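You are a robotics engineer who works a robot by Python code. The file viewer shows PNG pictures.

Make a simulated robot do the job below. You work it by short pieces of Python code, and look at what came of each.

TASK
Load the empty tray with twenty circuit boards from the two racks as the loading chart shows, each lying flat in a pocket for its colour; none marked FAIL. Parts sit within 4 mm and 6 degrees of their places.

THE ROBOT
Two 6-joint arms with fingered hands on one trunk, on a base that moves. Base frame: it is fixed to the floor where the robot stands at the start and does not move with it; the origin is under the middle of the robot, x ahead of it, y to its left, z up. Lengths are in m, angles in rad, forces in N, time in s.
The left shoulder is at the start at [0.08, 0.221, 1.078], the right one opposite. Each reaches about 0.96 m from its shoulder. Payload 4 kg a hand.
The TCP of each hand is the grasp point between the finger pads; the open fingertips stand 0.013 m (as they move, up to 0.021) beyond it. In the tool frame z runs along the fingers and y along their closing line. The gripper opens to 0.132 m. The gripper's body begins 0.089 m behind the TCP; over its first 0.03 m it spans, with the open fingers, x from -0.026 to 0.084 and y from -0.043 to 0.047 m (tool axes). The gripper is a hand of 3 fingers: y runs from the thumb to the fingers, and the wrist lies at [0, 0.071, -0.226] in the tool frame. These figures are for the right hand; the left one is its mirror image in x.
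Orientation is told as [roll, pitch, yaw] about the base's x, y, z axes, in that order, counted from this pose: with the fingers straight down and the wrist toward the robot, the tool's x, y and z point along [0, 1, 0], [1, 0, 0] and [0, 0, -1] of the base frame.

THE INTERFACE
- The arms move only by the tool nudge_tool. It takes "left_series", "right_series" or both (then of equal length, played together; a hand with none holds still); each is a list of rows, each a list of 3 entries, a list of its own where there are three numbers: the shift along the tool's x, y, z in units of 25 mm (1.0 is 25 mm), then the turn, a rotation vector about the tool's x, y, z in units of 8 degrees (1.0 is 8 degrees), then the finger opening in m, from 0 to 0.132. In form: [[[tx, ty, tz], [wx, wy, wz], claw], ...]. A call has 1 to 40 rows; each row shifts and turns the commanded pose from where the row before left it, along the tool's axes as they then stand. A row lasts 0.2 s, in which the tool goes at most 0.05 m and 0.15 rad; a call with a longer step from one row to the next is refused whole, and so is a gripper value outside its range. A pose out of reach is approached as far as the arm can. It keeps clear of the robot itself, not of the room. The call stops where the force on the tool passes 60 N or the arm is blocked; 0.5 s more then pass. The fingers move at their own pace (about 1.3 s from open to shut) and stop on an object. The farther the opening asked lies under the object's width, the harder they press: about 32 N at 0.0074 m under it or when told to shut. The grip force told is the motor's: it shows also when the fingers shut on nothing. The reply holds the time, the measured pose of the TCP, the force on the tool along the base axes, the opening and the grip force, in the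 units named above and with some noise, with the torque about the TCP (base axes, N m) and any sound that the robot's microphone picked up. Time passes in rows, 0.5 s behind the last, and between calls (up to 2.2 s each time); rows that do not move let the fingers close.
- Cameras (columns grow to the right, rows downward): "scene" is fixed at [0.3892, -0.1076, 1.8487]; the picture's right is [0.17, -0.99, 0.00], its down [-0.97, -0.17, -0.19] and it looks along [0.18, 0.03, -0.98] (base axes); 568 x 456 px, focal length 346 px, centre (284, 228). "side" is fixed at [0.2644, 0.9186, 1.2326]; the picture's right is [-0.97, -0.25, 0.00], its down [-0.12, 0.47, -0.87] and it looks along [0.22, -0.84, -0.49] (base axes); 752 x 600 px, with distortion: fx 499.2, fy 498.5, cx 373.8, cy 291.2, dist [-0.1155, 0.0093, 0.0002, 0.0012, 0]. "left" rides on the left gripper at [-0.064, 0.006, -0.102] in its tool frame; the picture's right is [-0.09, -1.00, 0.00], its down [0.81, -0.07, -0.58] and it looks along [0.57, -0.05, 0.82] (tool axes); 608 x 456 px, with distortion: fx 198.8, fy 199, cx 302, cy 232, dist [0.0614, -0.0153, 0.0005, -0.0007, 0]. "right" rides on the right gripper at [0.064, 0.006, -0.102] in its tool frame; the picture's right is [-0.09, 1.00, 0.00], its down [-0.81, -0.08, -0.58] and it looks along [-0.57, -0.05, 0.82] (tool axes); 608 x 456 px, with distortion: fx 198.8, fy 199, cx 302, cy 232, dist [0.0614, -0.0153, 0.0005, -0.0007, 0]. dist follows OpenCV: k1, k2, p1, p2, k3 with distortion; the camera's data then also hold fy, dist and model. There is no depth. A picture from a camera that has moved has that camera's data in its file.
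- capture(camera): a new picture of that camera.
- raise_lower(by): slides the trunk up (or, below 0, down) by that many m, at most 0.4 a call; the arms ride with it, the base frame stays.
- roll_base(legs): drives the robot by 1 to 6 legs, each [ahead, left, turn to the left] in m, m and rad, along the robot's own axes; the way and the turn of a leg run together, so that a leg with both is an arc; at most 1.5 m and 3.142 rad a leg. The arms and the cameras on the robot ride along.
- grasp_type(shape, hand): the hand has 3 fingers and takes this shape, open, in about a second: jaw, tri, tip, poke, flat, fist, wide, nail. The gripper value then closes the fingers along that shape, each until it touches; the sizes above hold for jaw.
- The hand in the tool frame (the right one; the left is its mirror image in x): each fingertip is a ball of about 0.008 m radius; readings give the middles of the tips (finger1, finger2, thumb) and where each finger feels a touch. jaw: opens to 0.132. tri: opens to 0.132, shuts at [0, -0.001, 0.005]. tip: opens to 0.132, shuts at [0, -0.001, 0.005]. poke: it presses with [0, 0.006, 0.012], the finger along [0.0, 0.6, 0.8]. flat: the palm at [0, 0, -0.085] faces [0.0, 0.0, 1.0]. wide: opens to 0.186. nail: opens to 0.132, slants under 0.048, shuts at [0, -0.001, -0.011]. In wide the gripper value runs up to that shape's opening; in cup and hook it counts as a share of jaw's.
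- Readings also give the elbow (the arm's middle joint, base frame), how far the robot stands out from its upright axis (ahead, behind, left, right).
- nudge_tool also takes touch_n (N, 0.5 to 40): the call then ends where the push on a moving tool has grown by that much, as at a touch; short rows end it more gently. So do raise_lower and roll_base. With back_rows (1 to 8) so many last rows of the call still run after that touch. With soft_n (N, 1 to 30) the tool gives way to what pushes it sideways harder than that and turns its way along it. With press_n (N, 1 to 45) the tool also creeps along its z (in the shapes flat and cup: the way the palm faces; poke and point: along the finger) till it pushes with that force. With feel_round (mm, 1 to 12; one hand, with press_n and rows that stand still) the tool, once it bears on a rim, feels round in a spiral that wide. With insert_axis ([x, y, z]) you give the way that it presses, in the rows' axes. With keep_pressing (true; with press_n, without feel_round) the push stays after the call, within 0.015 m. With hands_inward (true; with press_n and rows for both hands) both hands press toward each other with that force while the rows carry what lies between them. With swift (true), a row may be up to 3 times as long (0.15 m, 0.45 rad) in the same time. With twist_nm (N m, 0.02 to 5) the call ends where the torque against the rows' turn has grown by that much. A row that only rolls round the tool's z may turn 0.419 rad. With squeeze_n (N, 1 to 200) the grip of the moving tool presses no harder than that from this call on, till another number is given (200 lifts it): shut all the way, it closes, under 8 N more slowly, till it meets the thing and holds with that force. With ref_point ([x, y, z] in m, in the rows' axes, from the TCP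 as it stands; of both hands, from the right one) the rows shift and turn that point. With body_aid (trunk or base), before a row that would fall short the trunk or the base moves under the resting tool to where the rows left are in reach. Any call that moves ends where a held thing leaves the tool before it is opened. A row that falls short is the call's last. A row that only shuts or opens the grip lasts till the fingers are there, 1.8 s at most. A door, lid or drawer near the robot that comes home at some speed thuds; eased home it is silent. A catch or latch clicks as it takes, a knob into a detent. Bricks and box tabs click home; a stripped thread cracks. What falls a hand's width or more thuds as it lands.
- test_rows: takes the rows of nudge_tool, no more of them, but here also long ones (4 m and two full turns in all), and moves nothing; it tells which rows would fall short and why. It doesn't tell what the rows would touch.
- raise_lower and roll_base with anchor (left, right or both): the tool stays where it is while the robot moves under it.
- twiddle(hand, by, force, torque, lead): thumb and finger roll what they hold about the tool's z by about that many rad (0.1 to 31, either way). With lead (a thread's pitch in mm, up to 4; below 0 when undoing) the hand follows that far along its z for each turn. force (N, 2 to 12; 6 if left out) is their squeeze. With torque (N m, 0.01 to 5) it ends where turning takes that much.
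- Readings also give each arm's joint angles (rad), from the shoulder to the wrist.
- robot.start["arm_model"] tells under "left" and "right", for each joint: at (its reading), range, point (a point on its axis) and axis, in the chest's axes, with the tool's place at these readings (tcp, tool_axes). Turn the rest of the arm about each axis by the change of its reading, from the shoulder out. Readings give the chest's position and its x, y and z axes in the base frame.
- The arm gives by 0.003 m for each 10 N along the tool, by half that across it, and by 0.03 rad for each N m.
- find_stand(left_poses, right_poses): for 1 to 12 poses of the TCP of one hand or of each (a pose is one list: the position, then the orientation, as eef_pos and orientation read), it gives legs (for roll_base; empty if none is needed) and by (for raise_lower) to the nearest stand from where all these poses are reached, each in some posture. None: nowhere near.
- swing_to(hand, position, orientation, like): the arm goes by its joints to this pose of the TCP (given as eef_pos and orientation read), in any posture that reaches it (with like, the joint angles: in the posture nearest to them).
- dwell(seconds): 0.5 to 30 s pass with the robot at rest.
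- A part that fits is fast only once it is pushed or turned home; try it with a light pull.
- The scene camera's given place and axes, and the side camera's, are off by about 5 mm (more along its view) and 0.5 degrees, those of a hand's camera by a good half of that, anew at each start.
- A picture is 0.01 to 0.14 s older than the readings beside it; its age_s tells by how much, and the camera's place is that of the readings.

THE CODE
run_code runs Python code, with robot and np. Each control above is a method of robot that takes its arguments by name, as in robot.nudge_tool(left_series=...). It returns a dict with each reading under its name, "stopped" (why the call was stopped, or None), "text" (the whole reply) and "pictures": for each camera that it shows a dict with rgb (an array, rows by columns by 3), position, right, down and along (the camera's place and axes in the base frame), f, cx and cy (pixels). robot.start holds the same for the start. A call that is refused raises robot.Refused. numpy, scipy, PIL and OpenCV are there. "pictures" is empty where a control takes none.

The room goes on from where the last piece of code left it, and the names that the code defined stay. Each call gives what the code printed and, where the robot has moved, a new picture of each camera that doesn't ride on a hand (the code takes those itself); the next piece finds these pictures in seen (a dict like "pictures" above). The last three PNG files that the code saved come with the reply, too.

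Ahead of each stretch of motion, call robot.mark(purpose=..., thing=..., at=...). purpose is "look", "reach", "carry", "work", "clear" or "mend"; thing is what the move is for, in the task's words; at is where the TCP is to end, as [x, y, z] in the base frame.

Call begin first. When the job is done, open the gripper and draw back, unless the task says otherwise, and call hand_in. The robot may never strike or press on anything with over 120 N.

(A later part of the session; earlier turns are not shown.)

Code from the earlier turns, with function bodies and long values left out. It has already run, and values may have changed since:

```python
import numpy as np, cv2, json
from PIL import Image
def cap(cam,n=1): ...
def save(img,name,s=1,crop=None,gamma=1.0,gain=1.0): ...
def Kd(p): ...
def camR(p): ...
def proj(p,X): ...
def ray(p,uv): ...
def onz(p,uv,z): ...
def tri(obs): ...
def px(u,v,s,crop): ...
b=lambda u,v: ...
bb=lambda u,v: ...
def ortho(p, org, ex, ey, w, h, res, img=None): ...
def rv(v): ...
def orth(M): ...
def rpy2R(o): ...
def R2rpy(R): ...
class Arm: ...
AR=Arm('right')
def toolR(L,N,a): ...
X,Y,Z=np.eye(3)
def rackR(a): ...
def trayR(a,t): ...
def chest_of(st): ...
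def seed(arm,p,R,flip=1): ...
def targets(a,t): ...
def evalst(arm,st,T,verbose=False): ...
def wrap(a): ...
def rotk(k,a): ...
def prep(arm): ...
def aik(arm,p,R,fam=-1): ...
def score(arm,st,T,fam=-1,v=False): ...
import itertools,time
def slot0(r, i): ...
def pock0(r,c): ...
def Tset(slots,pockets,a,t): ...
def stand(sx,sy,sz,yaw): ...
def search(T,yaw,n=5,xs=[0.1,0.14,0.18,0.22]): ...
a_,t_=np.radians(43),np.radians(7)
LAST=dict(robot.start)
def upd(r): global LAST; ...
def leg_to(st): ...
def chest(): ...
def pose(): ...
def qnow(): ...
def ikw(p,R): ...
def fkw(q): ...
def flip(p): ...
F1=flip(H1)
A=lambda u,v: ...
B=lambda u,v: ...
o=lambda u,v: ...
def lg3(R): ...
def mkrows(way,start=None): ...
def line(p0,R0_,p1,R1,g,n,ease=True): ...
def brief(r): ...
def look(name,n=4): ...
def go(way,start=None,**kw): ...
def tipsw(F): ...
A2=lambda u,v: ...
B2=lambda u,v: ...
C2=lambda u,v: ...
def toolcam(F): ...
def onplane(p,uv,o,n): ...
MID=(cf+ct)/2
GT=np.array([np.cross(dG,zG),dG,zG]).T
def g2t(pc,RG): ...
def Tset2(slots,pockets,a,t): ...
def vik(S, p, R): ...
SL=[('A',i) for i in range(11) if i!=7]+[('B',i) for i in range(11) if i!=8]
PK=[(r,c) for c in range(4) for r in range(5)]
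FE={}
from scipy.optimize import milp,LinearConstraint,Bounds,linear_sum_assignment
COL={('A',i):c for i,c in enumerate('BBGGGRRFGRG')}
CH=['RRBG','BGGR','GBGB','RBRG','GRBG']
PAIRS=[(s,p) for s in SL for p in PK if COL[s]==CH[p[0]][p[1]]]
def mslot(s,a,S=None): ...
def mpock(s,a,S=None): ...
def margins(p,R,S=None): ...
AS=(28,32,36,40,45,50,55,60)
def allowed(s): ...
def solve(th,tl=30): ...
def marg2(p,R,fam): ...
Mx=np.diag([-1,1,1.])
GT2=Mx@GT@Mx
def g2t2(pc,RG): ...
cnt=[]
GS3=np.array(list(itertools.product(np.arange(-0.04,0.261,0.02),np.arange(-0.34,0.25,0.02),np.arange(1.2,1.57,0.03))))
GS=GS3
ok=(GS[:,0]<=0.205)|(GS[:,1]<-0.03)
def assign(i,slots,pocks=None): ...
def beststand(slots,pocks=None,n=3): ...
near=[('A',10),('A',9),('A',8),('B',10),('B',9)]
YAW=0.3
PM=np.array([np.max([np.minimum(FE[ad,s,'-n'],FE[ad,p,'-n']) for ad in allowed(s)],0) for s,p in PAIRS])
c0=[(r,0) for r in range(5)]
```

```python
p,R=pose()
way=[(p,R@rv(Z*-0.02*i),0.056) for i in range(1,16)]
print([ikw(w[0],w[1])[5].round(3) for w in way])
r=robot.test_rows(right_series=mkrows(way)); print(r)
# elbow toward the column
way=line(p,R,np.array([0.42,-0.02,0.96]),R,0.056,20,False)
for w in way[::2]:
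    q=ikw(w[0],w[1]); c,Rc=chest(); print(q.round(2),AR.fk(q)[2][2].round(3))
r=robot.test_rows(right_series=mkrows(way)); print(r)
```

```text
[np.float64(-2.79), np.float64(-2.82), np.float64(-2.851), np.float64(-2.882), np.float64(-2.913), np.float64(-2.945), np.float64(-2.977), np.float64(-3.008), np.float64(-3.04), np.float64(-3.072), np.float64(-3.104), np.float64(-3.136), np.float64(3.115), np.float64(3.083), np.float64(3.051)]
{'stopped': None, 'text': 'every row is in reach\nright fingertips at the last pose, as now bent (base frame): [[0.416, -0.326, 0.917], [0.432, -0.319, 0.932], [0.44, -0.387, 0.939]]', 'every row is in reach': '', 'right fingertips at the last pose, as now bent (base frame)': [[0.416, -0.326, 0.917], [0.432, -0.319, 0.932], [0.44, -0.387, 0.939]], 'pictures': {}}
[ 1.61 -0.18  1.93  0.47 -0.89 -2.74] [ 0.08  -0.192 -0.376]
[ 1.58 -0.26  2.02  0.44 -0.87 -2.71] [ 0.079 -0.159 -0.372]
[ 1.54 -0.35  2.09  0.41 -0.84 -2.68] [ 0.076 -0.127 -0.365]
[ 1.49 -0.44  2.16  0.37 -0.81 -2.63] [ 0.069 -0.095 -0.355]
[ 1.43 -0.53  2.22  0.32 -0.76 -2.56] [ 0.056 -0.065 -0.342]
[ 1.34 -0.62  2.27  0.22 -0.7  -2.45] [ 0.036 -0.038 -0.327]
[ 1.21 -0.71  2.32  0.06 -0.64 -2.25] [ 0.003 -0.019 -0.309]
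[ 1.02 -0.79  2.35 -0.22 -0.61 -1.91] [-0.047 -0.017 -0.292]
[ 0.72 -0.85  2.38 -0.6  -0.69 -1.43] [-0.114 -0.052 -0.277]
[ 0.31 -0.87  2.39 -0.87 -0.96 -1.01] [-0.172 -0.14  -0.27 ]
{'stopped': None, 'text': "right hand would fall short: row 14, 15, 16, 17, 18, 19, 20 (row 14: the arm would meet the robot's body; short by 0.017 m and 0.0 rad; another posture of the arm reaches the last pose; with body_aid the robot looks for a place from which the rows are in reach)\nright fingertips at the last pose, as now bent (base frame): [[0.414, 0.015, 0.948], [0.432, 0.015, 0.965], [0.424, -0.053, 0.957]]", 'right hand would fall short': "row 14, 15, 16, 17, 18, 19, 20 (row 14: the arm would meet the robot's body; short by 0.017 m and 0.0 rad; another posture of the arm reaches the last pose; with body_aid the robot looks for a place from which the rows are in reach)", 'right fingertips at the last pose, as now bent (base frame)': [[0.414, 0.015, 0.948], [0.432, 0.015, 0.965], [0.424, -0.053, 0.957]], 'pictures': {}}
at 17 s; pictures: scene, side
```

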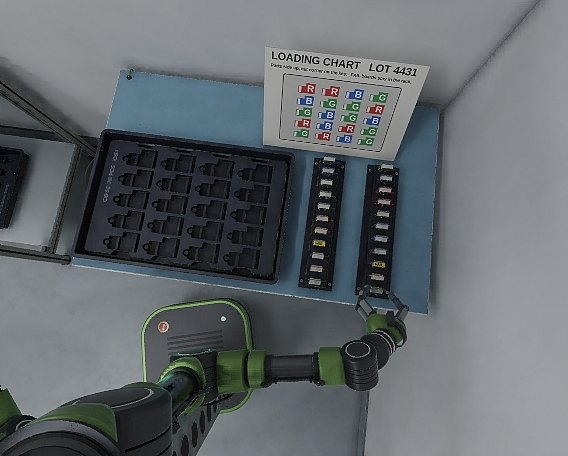

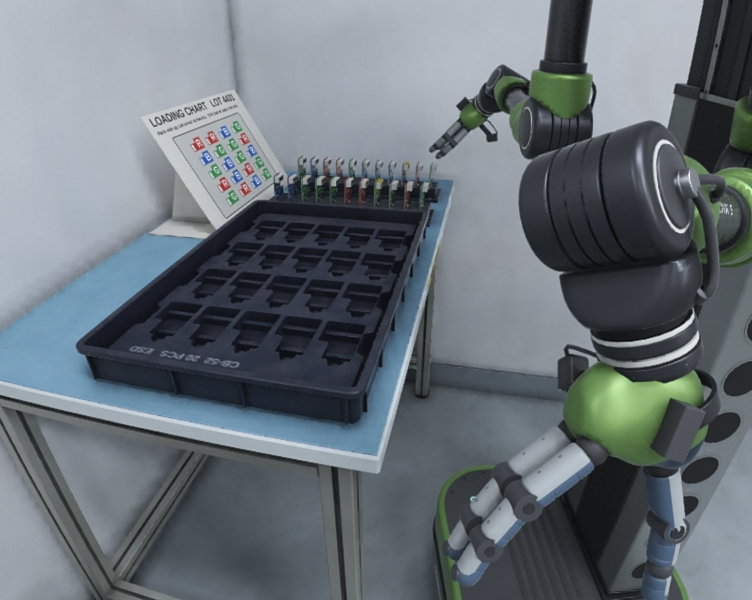

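```python
p,R=pose()
way=[(p,R@rv(Z*-0.02*i),0.056) for i in range(1,36)]
print([float(ikw(w[0],w[1])[5].round(2)) for w in way])
r=robot.test_rows(right_series=mkrows(way)); print(r['text'])
```

```text
[-2.79, -2.82, -2.85, -2.88, -2.91, -2.94, -2.98, -3.01, -3.04, -3.07, -3.1, -3.14, 3.11, 3.08, 3.05, 3.02, 2.99, 2.96, 2.92, 2.89, 2.86, 2.83, 2.8, 2.77, 2.74, 2.71, 2.68, 2.66, 2.63, 2.6, 2.57, 2.54, 2.52, 2.49, 2.47]
every row is in reach
right fingertips at the last pose, as now bent (base frame): [[0.409, -0.337, 0.91], [0.422, -0.321, 0.923], [0.449, -0.38, 0.947]]
at 17 s; pictures: scene, side
```

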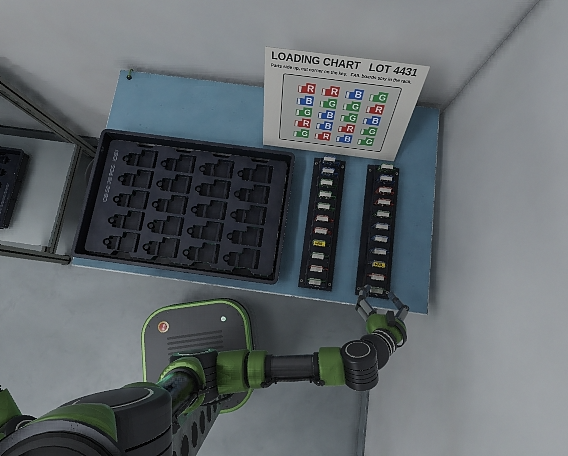

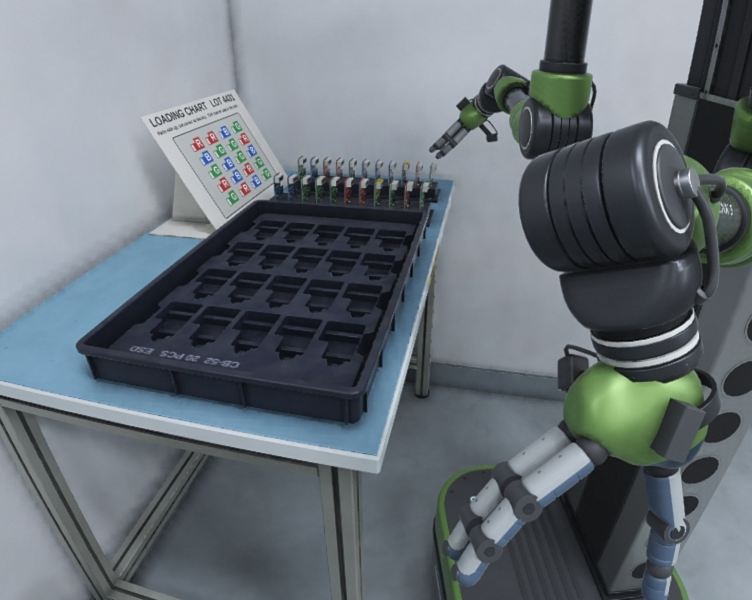

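```python
OA=[('A',i) for i in (10,9,8,6,5,4,3,2,1,0)]; OB=[('B',i) for i in (10,9,7,6,5,4,3,2,1,0)]
PI=np.array([[SL.index(s),PK.index(p)] for s,p in PAIRS])
def bott(stands,ka,kb):
    so=np.zeros(20,int)
    for s,k in zip(OA,ka): so[SL.index(s)]=stands[k]
    for s,k in zip(OB,kb): so[SL.index(s)]=stands[k]
    C=np.full((20,20),-1.0); C[PI[:,0],PI[:,1]]=PM[np.arange(len(PI)),so[PI[:,0]]]
    W=np.exp(-C*30); r_,c_=linear_sum_assignment(W); return W[r_,c_].sum(),C[r_,c_],c_
rng=np.random.default_rng(0)
def near_i(v): return int(np.argmin(np.linalg.norm(GS-v,axis=1)))
def optim(st0,ka,kb,it=25000):
    st=[near_i(np.array(v)) for v in st0]; ka=list(ka);kb=list(kb); cur=np.log(bott(st,ka,kb)[0]); best=(cur,list(st),list(ka),list(kb)); n=len(st)
    shape=(16,30,13)
    for t in range(it):
        s2,a2,b2=list(st),list(ka),list(kb)
        if rng.random()<0.7:
            k=rng.integers(n); ix=np.array(np.unravel_index(s2[k],shape))+rng.integers(-2,3,3)
            if (ix<0).any() or (ix>=shape).any(): continue
            s2[k]=int(np.ravel_multi_index(ix,shape))
        if rng.random()<0.45:
            l=a2 if rng.random()<.5 else b2; j=rng.integers(10); l[j]=int(np.clip(l[j]+rng.choice([-1,1]),0,n-1)); l.sort()
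        if b2[0]!=0: continue
        c=np.log(bott(s2,a2,b2)[0])
        if c<cur or rng.random()<np.exp((cur-c)/(0.4*(1-t/it)+0.01)):
            st,ka,kb,cur=s2,a2,b2,c
            if c<best[0]: best=(c,list(st),list(ka),list(kb))
    c,st,ka,kb=best; _,m,asg=bott(st,ka,kb); print('cost',c,'min',m.min()); plan=[]
    for k in range(n):
        out=[]
        for s,kk in list(zip(OB,kb))+list(zip(OA,ka)):
            if kk==k:
                p=PK[asg[SL.index(s)]]; ms=[min(FE[ad,s,'-n'][st[k]],FE[ad,p,'-n'][st[k]]) for ad in allowed(s)]
                out.append(f"{s[0]}{s[1]}{COL[s]}>{p} a{allowed(s)[int(np.argmax(ms))]} m{max(ms):.2f}")
        print(GS[st[k]],out)
print(len(GS),16*30*13)
optim([(0.14,-0.04,1.31),(0.17,-0.22,1.43),(0.23,-0.04,1.52),(0.2,0.08,1.38)],[1,1,1,1,2,2,2,2,2,2],[0,0,0,2,2,2,3,3,3,3])
optim([(0.1,0.02,1.35),(0.2,-0.02,1.52),(0.2,0.08,1.38)],[0,0,0,0,1,1,1,1,1,1],[0,0,0,1,1,1,1,2,2,2])
optim([(0.05,-0.2,1.4),(0.2,-0.08,1.48),(0.2,0.08,1.38)],[0,0,0,0,1,1,1,1,1,1],[0,0,0,1,1,2,2,2,2,2])
```

```text
6240 6240
cost -2.356260289738399 min 0.13182595148967513
[ 0.1  -0.06  1.32] ['B10G>(4, 0) a50 m0.22', 'B9R>(3, 0) a55 m0.15', 'B7B>(3, 1) a60 m0.17', 'B6B>(2, 1) a45 m0.18']
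[ 0.16 -0.22  1.41] ['B5B>(2, 3) a32 m0.21', 'A10G>(3, 3) a36 m0.13', 'A9R>(1, 3) a45 m0.18', 'A8G>(0, 3) a55 m0.17', 'A6R>(4, 1) a60 m0.15', 'A5R>(3, 2) a45 m0.23', 'A4G>(4, 3) a40 m0.23']
[ 0.26 -0.04  1.44] ['B4G>(1, 1) a40 m0.21', 'B3R>(0, 1) a50 m0.20', 'A3G>(1, 2) a32 m0.16', 'A2G>(2, 2) a40 m0.19', 'A1B>(0, 2) a32 m0.18', 'A0B>(4, 2) a55 m0.34']
[0.18 0.1  1.38] ['B2R>(0, 0) a55 m0.17', 'B1B>(1, 0) a40 m0.22', 'B0G>(2, 0) a32 m0.21']
cost -2.245987810405337 min 0.13182595148967513
[0.18 0.   1.23] ['B10G>(2, 0) a32 m0.15', 'B9R>(0, 0) a55 m0.16', 'B7B>(1, 0) a60 m0.15']
[ 0.16 -0.22  1.41] ['B6B>(2, 3) a32 m0.16', 'A10G>(3, 3) a36 m0.13', 'A9R>(1, 3) a45 m0.18', 'A8G>(0, 3) a55 m0.17', 'A6R>(4, 1) a60 m0.15', 'A5R>(3, 2) a45 m0.23', 'A4G>(4, 3) a40 m0.23']
[ 0.26 -0.04  1.44] ['B5B>(0, 2) a32 m0.18', 'B4G>(2, 2) a40 m0.19', 'B3R>(0, 1) a50 m0.20', 'B2R>(3, 0) a50 m0.21', 'B1B>(3, 1) a45 m0.33', 'B0G>(4, 0) a50 m0.21', 'A3G>(1, 2) a32 m0.16', 'A2G>(1, 1) a40 m0.21', 'A1B>(2, 1) a40 m0.35', 'A0B>(4, 2) a55 m0.34']
cost -2.235613065026929 min 0.09343445223970503
[ 0.12 -0.06  1.32] ['B10G>(1, 1) a50 m0.18', 'B9R>(4, 1) a55 m0.20', 'B7B>(3, 1) a60 m0.18']
[0.16 0.08 1.38] ['B6B>(1, 0) a45 m0.18', 'A10G>(2, 0) a36 m0.17', 'A9R>(0, 1) a36 m0.09', 'A8G>(4, 0) a32 m0.20', 'A6R>(0, 0) a60 m0.20', 'A5R>(3, 0) a55 m0.26']
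[ 0.22 -0.04  1.53] ['B5B>(4, 2) a32 m0.35', 'B4G>(0, 3) a40 m0.16', 'B3R>(3, 2) a32 m0.34', 'B2R>(1, 3) a32 m0.20', 'B1B>(2, 3) a32 m0.21', 'B0G>(4, 3) a32 m0.30', 'A4G>(3, 3) a32 m0.19', 'A3G>(2, 2) a36 m0.28', 'A2G>(1, 2) a50 m0.29', 'A1B>(2, 1) a55 m0.29', 'A0B>(0, 2) a55 m0.20']
at 17 s; pictures: none, as the robot has not moved
```

```python
def slot0(r,i):
    A0,A1=((0.788,-0.177),(0.4275,-0.188)) if r=='A' else ((0.794,-0.346),(0.4345,-0.3585))
    return np.r_[np.array(A0)+(np.array(A1)-A0)*i/10,0.888]
G1=[(('B',10),(1,1)),(('B',9),(0,1)),(('B',7),(3,1))]
G2=[(('A',10),(2,0)),(('A',9),(4,1)),(('A',8),(4,0)),(('A',6),(0,0)),(('A',5),(3,0)),(('B',6),(1,0))]
G3=[(('A',4),(3,3)),(('A',3),(2,2)),(('A',2),(1,2)),(('A',1),(2,1)),(('A',0),(0,2)),(('B',5),(4,2)),(('B',4),(0,3)),(('B',3),(3,2)),(('B',2),(1,3)),(('B',1),(2,3)),(('B',0),(4,3))]
allp=G1+G2+G3; assert len({p for s,p in allp})==20 and len({s for s,p in allp})==20 and all(COL[s]==CH[p[0]][p[1]] for s,p in allp)
def tune(G,c):
    S=np.array(list(itertools.product(np.arange(-0.05,0.051,0.01),np.arange(-0.05,0.051,0.01),np.arange(-0.05,0.051,0.01))))+c
    M=[np.array([np.minimum(mslot(s,np.radians(ad),S),mpock(p,np.radians(ad),S)) for ad in allowed(s)]) for s,p in G]
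    m=np.min([v.max(0) for v in M],0); i=m.argmax(); print(S[i],m[i])
    for (s,p),v in zip(G,M): print('  ',s,p,dict(zip(allowed(s),v[:,i].round(2).tolist())))
    return S[i]
T1=tune(G1,np.array([0.14,-0.04,1.31])); T2=tune(G2,np.array([0.15,0.08,1.38])); T3=tune(G3,np.array([0.21,-0.04,1.51]))
```

```text
[ 0.15 -0.02  1.32] 0.13112929176524357
   ('B', 10) (1, 1) {32: 0.02, 36: 0.13, 40: 0.11, 45: 0.09, 50: 0.02, 55: -0.06}
   ('B', 9) (0, 1) {32: -1.0, 36: -1.0, 40: -1.0, 45: -1.0, 50: 0.13, 55: 0.05}
   ('B', 7) (3, 1) {60: 0.14}
[0.18 0.07 1.38] 0.12632110215752546
   ('A', 10) (2, 0) {32: 0.13, 36: 0.05, 40: -0.03, 45: -1.0, 50: -1.0, 55: -1.0}
   ('A', 9) (4, 1) {32: 0.1, 36: 0.11, 40: 0.13, 45: 0.04, 50: -0.1, 55: -1.0}
   ('A', 8) (4, 0) {32: 0.15, 36: 0.13, 40: 0.13, 45: 0.13, 50: 0.1, 55: -0.07}
   ('A', 6) (0, 0) {60: 0.14}
   ('A', 5) (3, 0) {32: 0.27, 36: 0.26, 40: 0.26, 45: 0.27, 50: 0.24, 55: 0.22}
   ('B', 6) (1, 0) {32: -1.0, 36: -1.0, 40: -1.0, 45: 0.15, 50: 0.06, 55: -0.07}
[ 0.23 -0.01  1.54] 0.17467409764723696
   ('A', 4) (3, 3) {32: 0.18, 36: 0.14, 40: 0.11}
   ('A', 3) (2, 2) {32: 0.29, 36: 0.27, 40: 0.24}
   ('A', 2) (1, 2) {32: -1.0, 36: 0.12, 40: 0.26, 45: 0.24, 50: 0.18, 55: 0.17}
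   ('A', 1) (2, 1) {32: -1.0, 36: -1.0, 40: -1.0, 45: 0.09, 50: 0.22, 55: 0.21}
   ('A', 0) (0, 2) {32: -1.0, 36: -1.0, 40: -1.0, 45: -1.0, 50: 0.19, 55: 0.24}
   ('B', 5) (4, 2) {32: 0.32, 36: 0.17, 40: -0.04}
   ('B', 4) (0, 3) {32: 0.08, 36: 0.17, 40: 0.12}
   ('B', 3) (3, 2) {32: 0.28, 36: 0.2, 40: 0.13, 45: -0.04, 50: -1.0, 55: -1.0}
   ('B', 2) (1, 3) {32: 0.18, 36: 0.15, 40: 0.1, 45: -0.0, 50: -1.0, 55: -1.0}
   ('B', 1) (2, 3) {32: 0.2, 36: 0.16, 40: 0.07, 45: -0.05, 50: -1.0, 55: -1.0}
   ('B', 0) (4, 3) {32: 0.21, 36: 0.12, 40: 0.04, 45: -0.04, 50: -0.14, 55: -1.0}
at 17 s; pictures: none, as the robot has not moved
```

```python
st1=stand(0.145,-0.025,1.32,0.3); print(st1)
c,Rc=chest_of(st1); p,R=pose(); print(aik(AR,Rc.T@(p-c),Rc.T@R))
robot.mark(purpose='reach',thing='green circuit board at the near end of the right rack',at=[0.43,-0.355,0.885])
r=upd(robot.roll_base(legs=[leg_to(st1)],anchor='right')); brief(r); print(r['robot x, y, heading'])
r=upd(robot.raise_lower(by=float(st1[3]-LAST['chest position'][2]),anchor='right')); brief(r); print(r['chest position'],r['left_eef_pos'])
F3=look('v3',6); p,R=pose(); print(R.T@(F3['position']-p), fkw(qnow())[0]-p)
save(F3['rgb'],'a.png',2)
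```

```text
(np.float64(0.00517378817604669), np.float64(0.1630787879771744), 0.3, 1.32)
[ 1.4211 -0.1338  2.2852  0.2278 -1.2021 -2.409 ]
t 19.3 stop None pos [0.4284, -0.357, 0.9355] ori [-0.747, -0.002, 1.594] F [0.4, -0.3, 0.3] gap 0.0559 grip 0.0
  tips [[0.0129, 0.0355, 0.0044], [-0.012, 0.0361, 0.0041], [0.0002, -0.0362, 0.0039]] q [1.422, -0.229, 0.0, 1.981, 0.29, -0.813, -2.52]
[0.0022, 0.162, 0.301]
t 21.9 stop None pos [0.4279, -0.3573, 0.9358] ori [-0.749, -0.001, 1.594] F [-0.2, 0.0, 0.5] gap 0.0559 grip 0.1
  tips [[0.0129, 0.0355, 0.0044], [-0.012, 0.0361, 0.0041], [0.0002, -0.0362, 0.0039]] q [1.422, -0.134, 0.0, 2.281, 0.225, -1.197, -2.403]
[0.0033, 0.163, 1.3224] [0.1444, 0.6554, 0.7912]
[ 0.0652  0.0065 -0.1011] [-0.0005  0.0002 -0.0006]
at 22 s; pictures: scene, side, a.png
```

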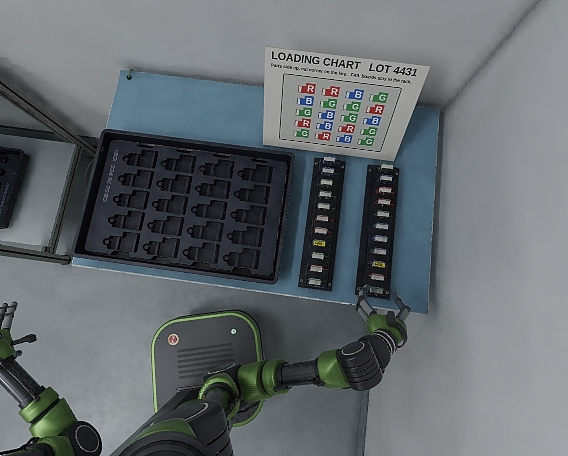

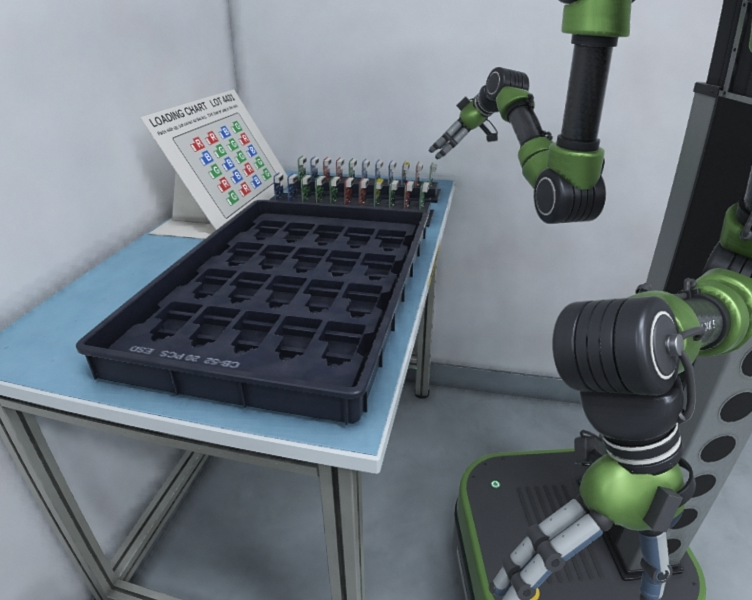

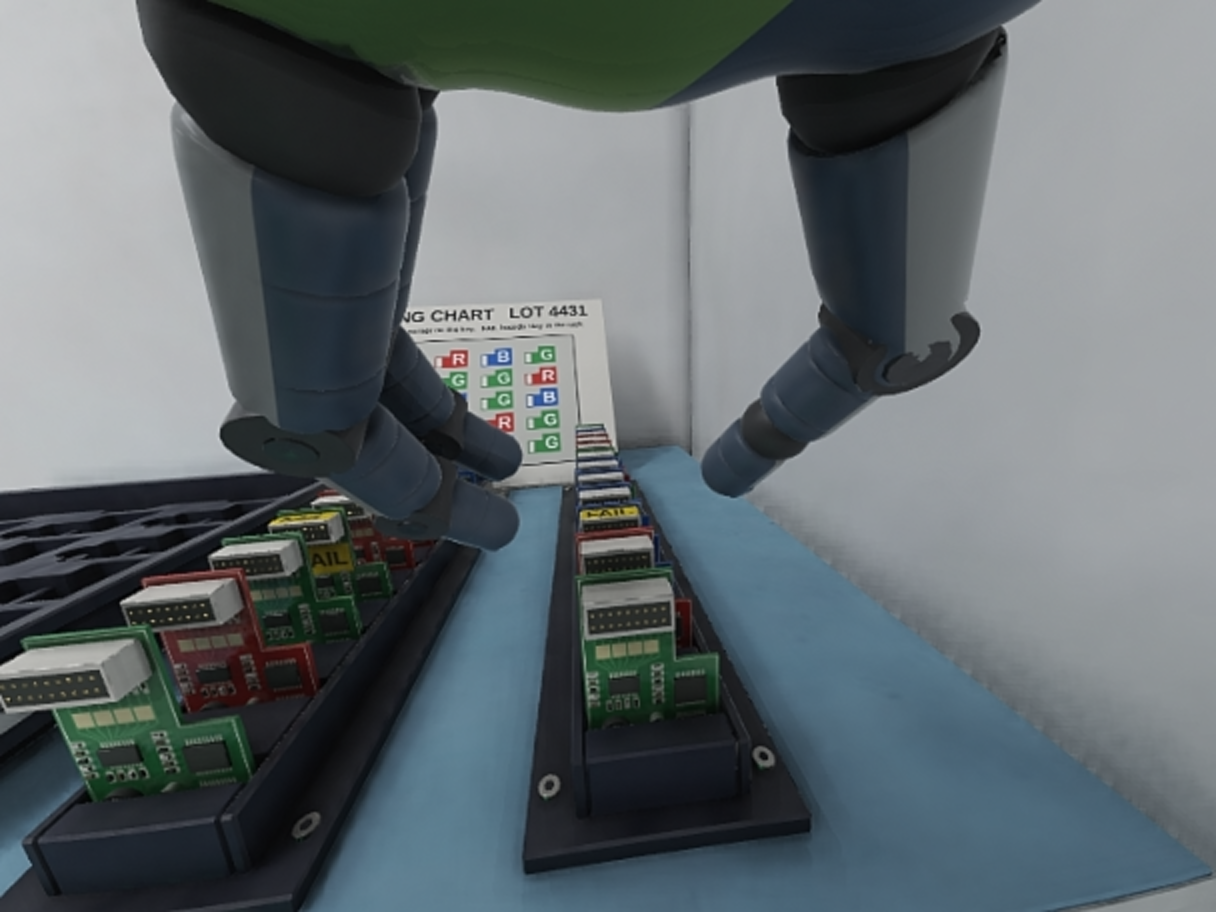

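```python
def sph_outline(p,c,r,n=48):
    o=np.array(p['position']); d=c-o; D=np.linalg.norm(d); d=d/D; u=np.cross(d,[0.3,0.5,0.8]);u/=np.linalg.norm(u);v=np.cross(d,u)
    th=np.linspace(0,2*np.pi,n); rr=r*np.sqrt(1-(r/D)**2)
    return proj(p,o+d*(D-r*r/D)+rr*(np.outer(np.cos(th),u)+np.outer(np.sin(th),v)))
def over(F,crop,s,polys,gamma=0.8,gain=1.0,pts=()):
    img=cv2.resize(F['rgb'][crop[1]:crop[3],crop[0]:crop[2]].astype(np.float32),None,fx=s,fy=s,interpolation=cv2.INTER_CUBIC)
    img=np.ascontiguousarray((255*np.clip(img*gain/255,0,1)**gamma).astype(np.uint8))
    for P,col in polys:
        q=((np.array(P)-crop[:2]+.5)*s-.5)*16
        cv2.polylines(img,[q.round().astype(np.int32)],False,col,1,cv2.LINE_AA,4)
    for P,col in pts:
        for q in ((np.atleast_2d(P)-crop[:2]+.5)*s-.5): cv2.circle(img,(int(round(q[0])),int(round(q[1]))),2,col,-1)
    return img
def tcam(F,dp=np.zeros(3),dw=np.zeros(3)):
    Rc=rv(dw)@RC0; q=dict(F); q['position']=PC0+dp; q['right'],q['down'],q['along']=Rc.T; return q
PC0=np.array([0.0652,0.0068,-0.1025]); RC0=F1['pose'][1].T@camR(F1)
ims=[]
for F,cs in ((F1,[(150,205,220,295),(390,185,460,275)]),(F3,[(210,200,280,290),(335,190,405,280)])):
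    T_=tcam(F); pl=[(sph_outline(T_,c,0.008),(255,0,0)) for c in F['tips']]
    ims.append(np.hstack([over(F,c,10,pl) for c in cs]))
Image.fromarray(ims[0]).save('a.png');Image.fromarray(ims[1]).save('b.png')
```

```text
at 22 s; pictures: a.png, b.png
```

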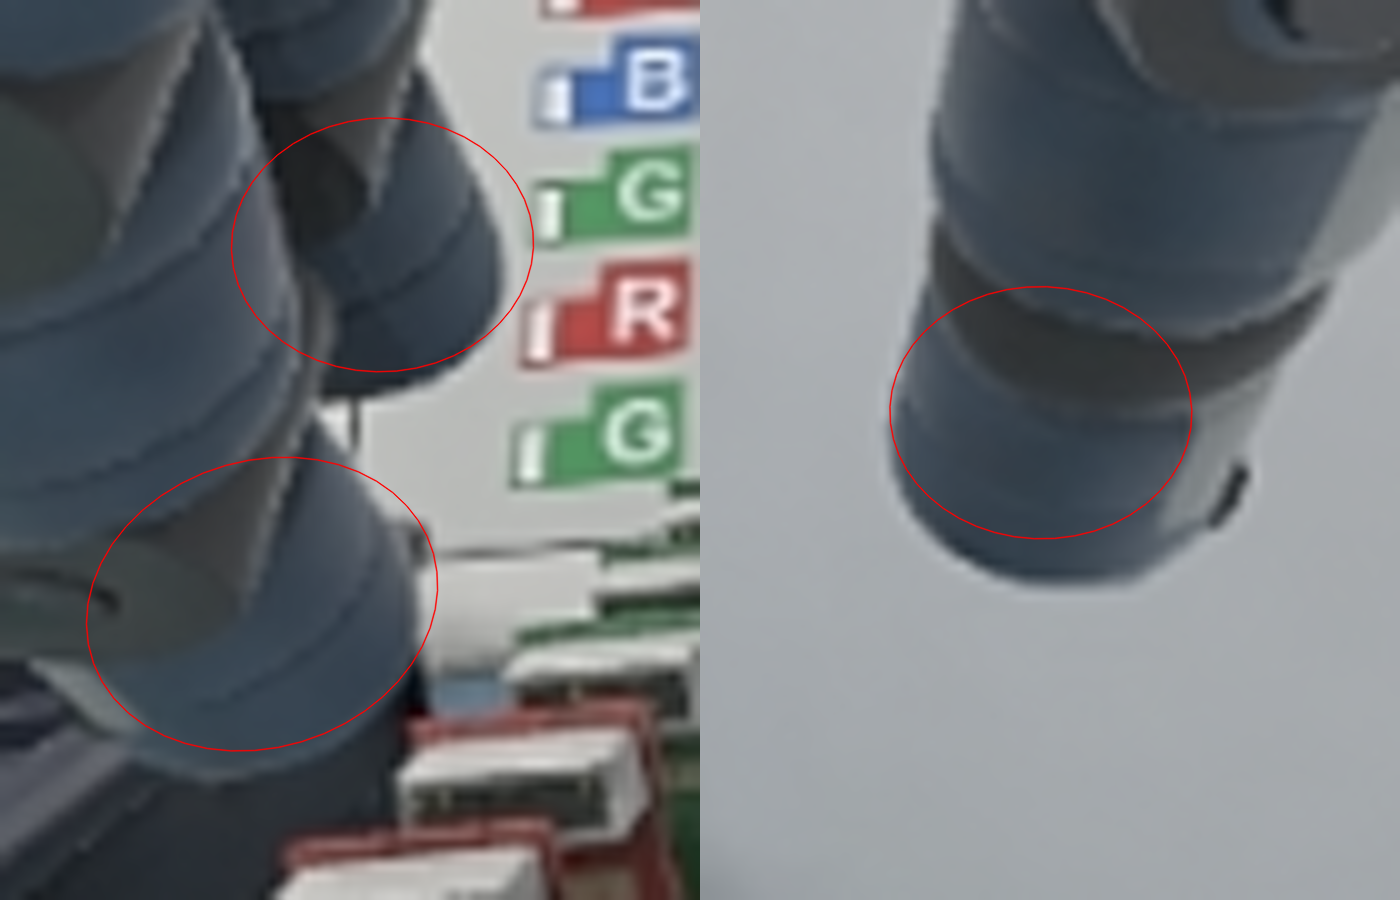

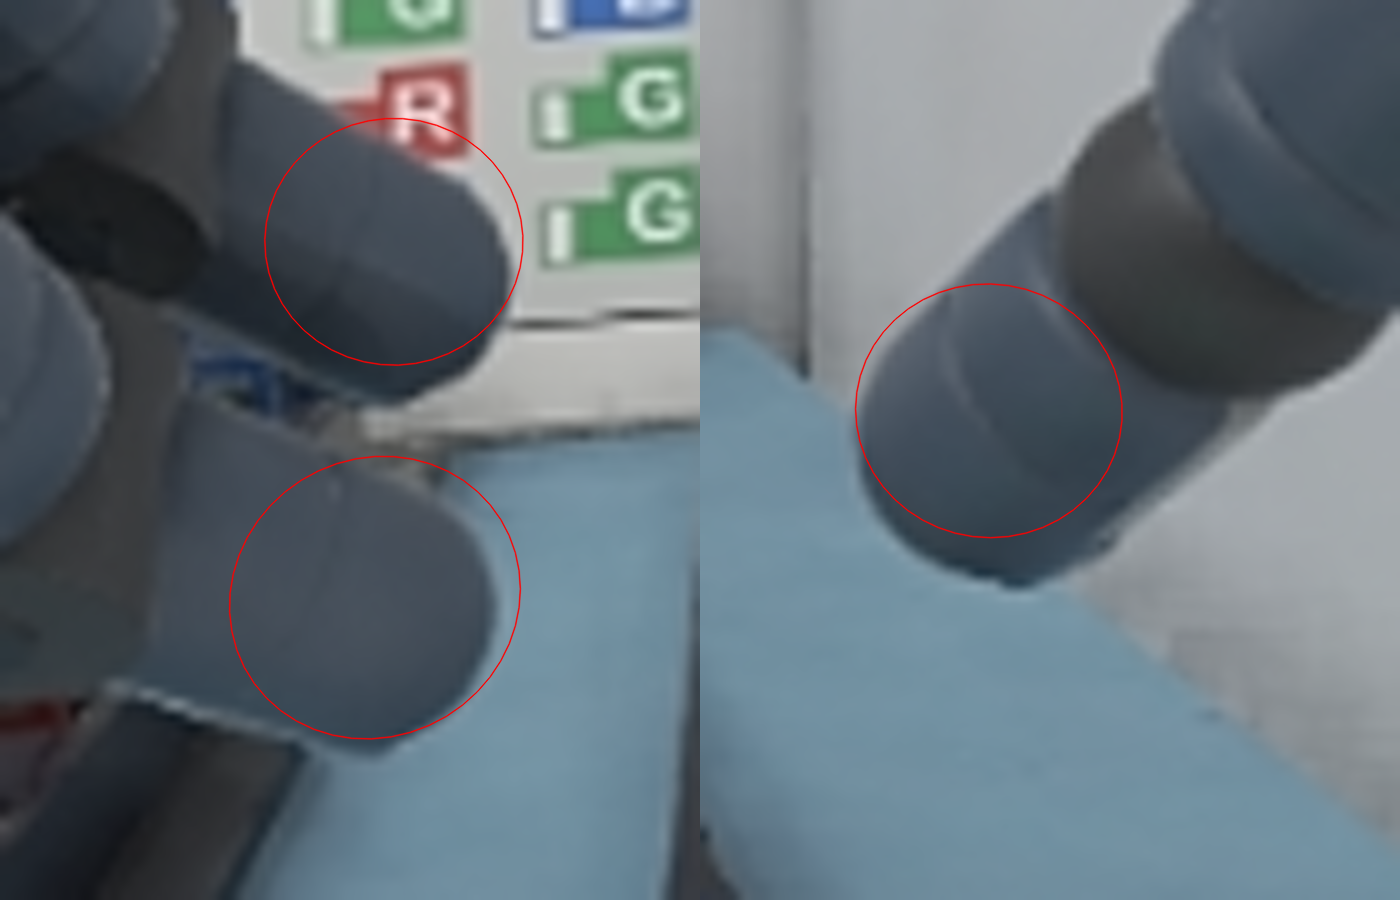

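```python
RYAW={'A':0.03,'B':0.035}
def RGrack(s,a): return rv(Z*RYAW[s[0]])@rackR(a)
def check(way,verbose=False):
    qs=[ikw(w[0],w[1]) for w in way]
    assert all(q is not None for q in qs),'out of reach'
    qs=np.array(qs); m=np.array([AR.margin(q) for q in qs]); el=np.array([fkw(q)[2][2] for q in qs])
    dq=np.abs(np.diff(np.vstack([qnow(),qs]),axis=0)).max()
    if verbose: print('n',len(way),'margins',m.min(0).round(2),'q5max',qs[:,4].max().round(2),'dq',dq.round(2),'elbow z',el[:,2].min().round(3),'x',el[:,0].max().round(3))
    return m.min(),dq
a1=np.radians(37)
pc=np.array([0.436,-0.3588,0.8825]); pt,Rt=g2t(pc,RGrack(('B',10),a1))
p,R=pose(); w=lg3(R.T@Rt); way=[]
for s_,sz in zip([0.25,0.55,0.8,0.95,1,1,1],[0.08,0.25,0.45,0.65,0.82,0.95,1]):
    pp=p+(pt-p)*s_; pp[2]=p[2]+(pt[2]-p[2])*sz; way.append((pp,R@rv(w*s_),0.046))
check(way,True); print(robot.test_rows(right_series=mkrows(way))['text'])
r=go(way); CMD=way[-1]
F4=look('v4',6); p,R=pose(); print(R.T@(F4['position']-p), fkw(qnow())[0]-p)
save(F4['rgb'],'a.png',6,(210,170,410,370),gamma=0.8)
D3=cap('side',10); S3=cap('scene',10)
save(D3['rgb'],'b.png',12,(400,125,490,205)); save(S3['rgb'],'c.png',14,(345,260,415,330))
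```

```text
n 7 margins [0.44 1.   0.3  2.48 0.83 0.2 ] q5max -1.03 dq 0.11 elbow z 0.946 x 0.139
every row is in reach
right fingertips at the last pose, as now bent (base frame): [[0.413, -0.33, 0.866], [0.431, -0.322, 0.88], [0.44, -0.396, 0.884]]
t 23.9 stop None pos [0.4293, -0.3606, 0.8818] ori [-0.628, 0.149, 1.839] F [-0.1, 0.1, 0.0] gap 0.0464 grip 0.1
  tips [[0.0122, 0.0305, 0.0048], [-0.0116, 0.0312, 0.0055], [-0.0004, -0.0324, 0.0044]] q [1.433, -0.159, 0.0, 2.15, 0.382, -1.03, -2.803]
  ! right joints allow a turn about the tool's z of: [1.571, 0.0]
  err mm [ 0.8 -0.1 -0.6] rot [-0.0005  0.0029 -0.0009]
[ 0.0651  0.0071 -0.1035] [-0.0015  0.0008 -0.0003]
at 24 s; pictures: scene, side, a.png, b.png, c.png
```

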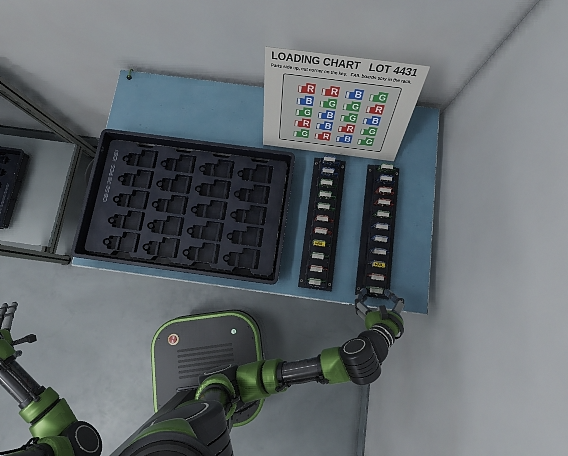

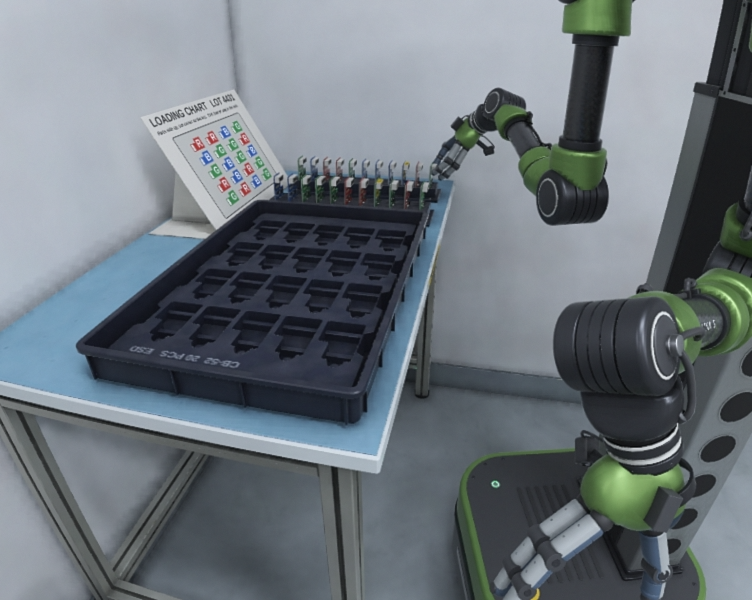

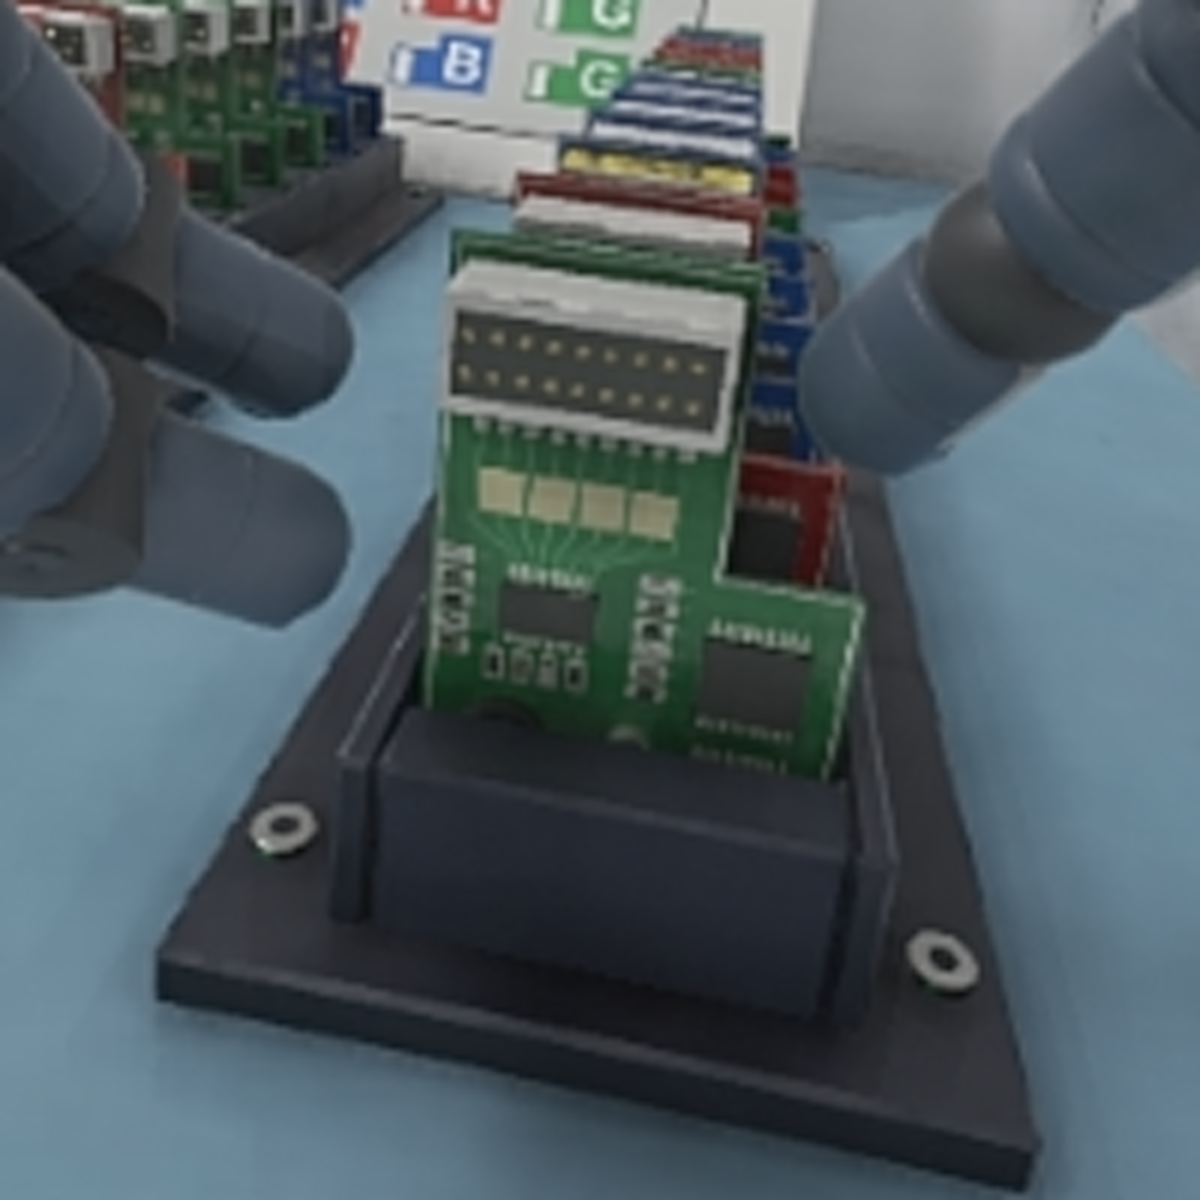

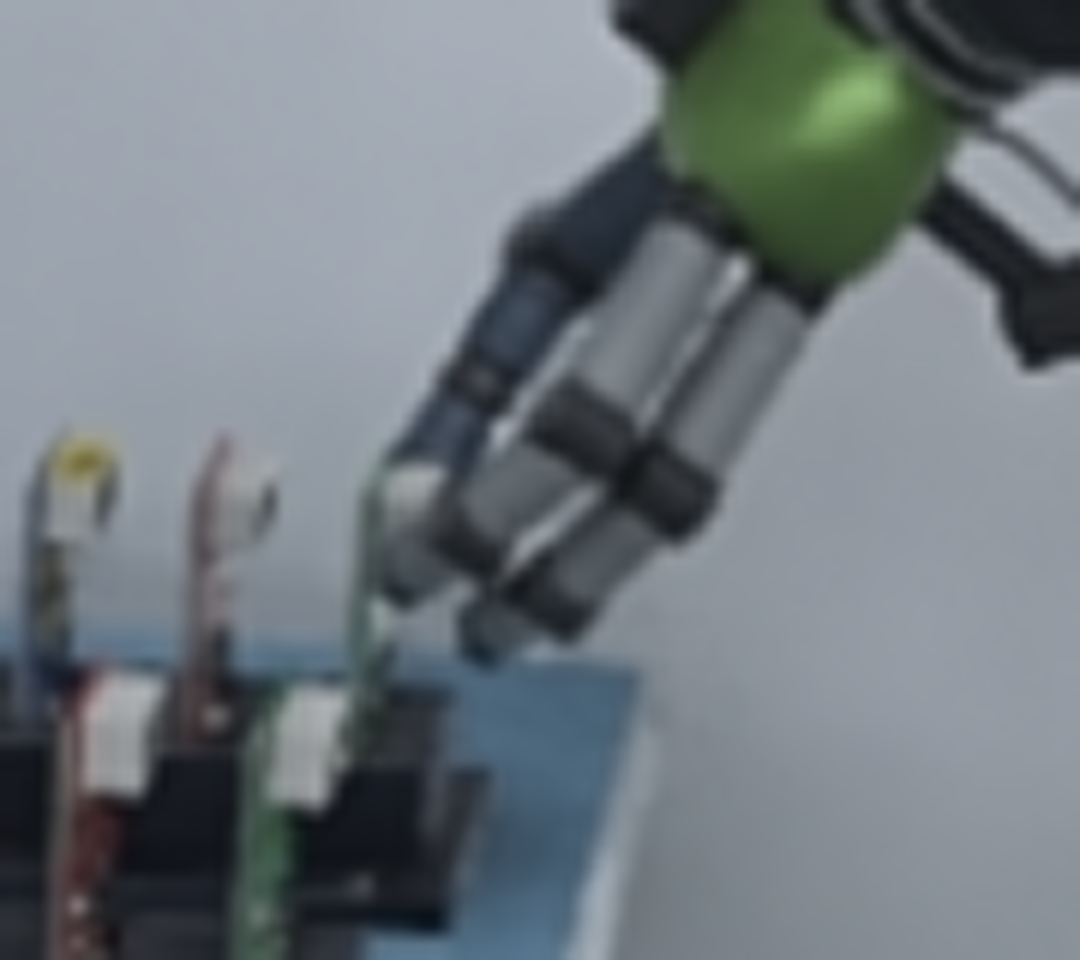

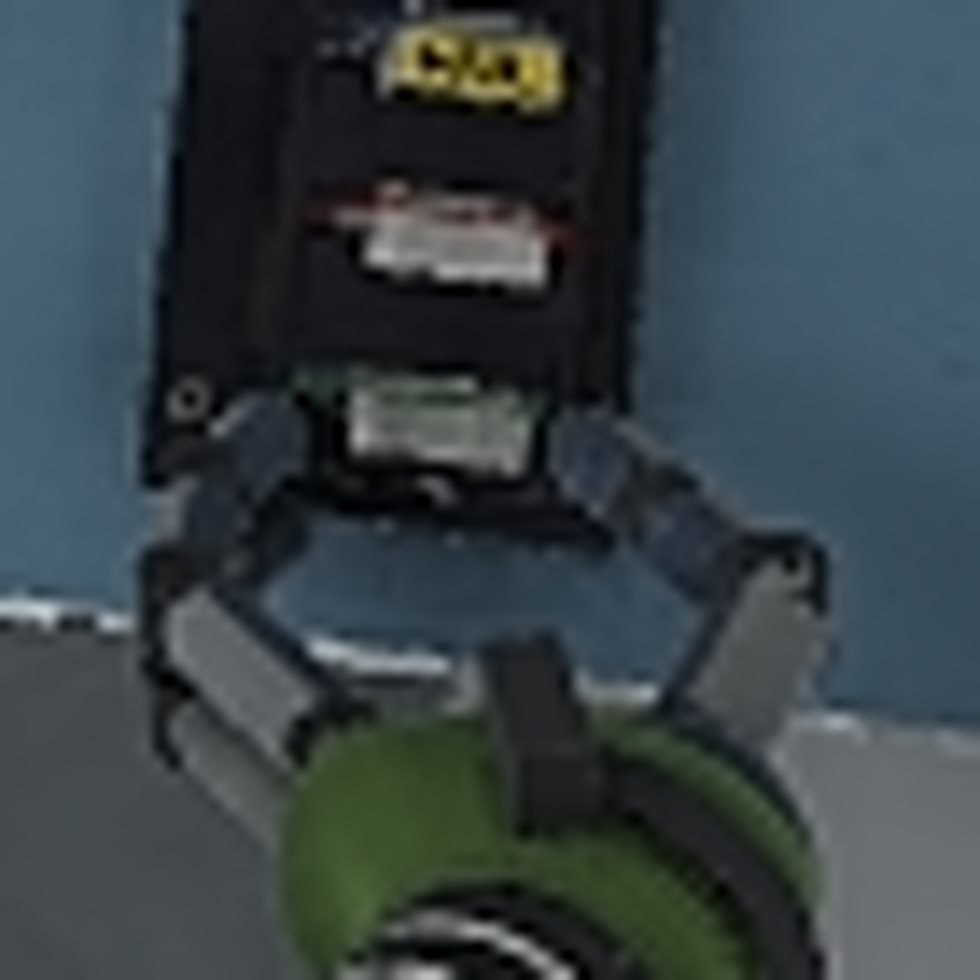

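```python
p,R=pose(); d=np.array([0,-0.0014,0.0006])
way=[(p+d,R,0.038),(p+d,R,0.032),(p+d,R,0.024),(p+d,R,0.024)]
r=go(way,squeeze_n=25); print(r['text'])
F5=look('v5',6); p,R=pose(); print(R.T@(F5['position']-p), fkw(qnow())[0]-p)
save(F5['rgb'],'a.png',6,(210,170,410,370),gamma=0.8)
S3=cap('scene',10); save(S3['rgb'],'c.png',14,(345,260,415,330))
```

```text
t 25.8 stop None pos [0.4281, -0.3613, 0.8836] ori [-0.629, 0.15, 1.84] F [0.3, -1.9, 1.6] gap 0.0246 grip 6.7
  tips [[0.0121, 0.0102, 0.0021], [-0.0119, 0.0225, 0.0047], [0.0, -0.0183, 0.0032]] q [1.435, -0.154, 0.0, 2.149, 0.382, -1.033, -2.803]
  ! right_mean force: [0.53, -1.13, 0.67]
  ! right_touch: [-, [-0.0101, 0.0185, 0.0055], [-0.0023, -0.012, 0.0032]]
  ! right joints allow a turn about the tool's z of: [1.571, 0.0]
  err mm [-1.2  0.7  1.2] rot [-0.0007 -0.0012  0.0011]
time: 25.8
left_eef_pos: [0.144, 0.6553, 0.7909]
left_orientation: [0.374, -0.34, 0.238]
left_contact_force: [-0.2, 0.3, -0.8]
left_mean force: [0.01, 0.23, 0.13]
left_ft_torque: [0.0, -0.02, 0.0]
left_finger_gap: 0.1319
left_gripper_force: 0.1
left_shape: jaw
left_fingertips: [[-0.0118, 0.0742, 0.0044], [0.0125, 0.0735, 0.0048], [-0.0001, -0.0749, 0.0044]]
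left_joint angles: [0.578, -0.4, 0.0, 2.224, -0.494, -1.925, -0.604]
left_elbow: [-0.0583, 0.3132, 0.9639]
right_eef_pos: [0.4281, -0.3613, 0.8836]
right_orientation: [-0.629, 0.15, 1.84]
right_contact_force: [0.3, -1.9, 1.6]
right_mean force: [0.53, -1.13, 0.67]
right_ft_torque: [0.01, 0.01, 0.0]
right_finger_gap: 0.0246
right_gripper_force: 6.7
right_shape: tip
right_fingertips: [[0.0121, 0.0102, 0.0021], [-0.0119, 0.0225, 0.0047], [0.0, -0.0183, 0.0032]]
right_touch: [-, [-0.0101, 0.0185, 0.0055], [-0.0023, -0.012, 0.0032]]
right_joint angles: [1.435, -0.154, 0.0, 2.149, 0.382, -1.033, -2.803]
right_elbow: [0.1351, -0.0042, 0.9455]
right joints allow a turn about the tool's z of: [1.571, 0.0]
trunk travel left (down, up): [-0.573, 0.267]
robot x, y, heading: [0.0022, 0.1621, 0.301]
stands out: [0.365, 0.29, 0.447, 0.685]
chest position: [0.0032, 0.1629, 1.3223]
chest axes: [[0.9548, 0.2971, -0.0005], [-0.2971, 0.9548, 0.0004], [0.0006, -0.0003, 1.0]]
[ 0.0642  0.0073 -0.101 ] [-0.0004 -0.0006 -0.0008]
at 26 s; pictures: scene, side, a.png, c.png
```

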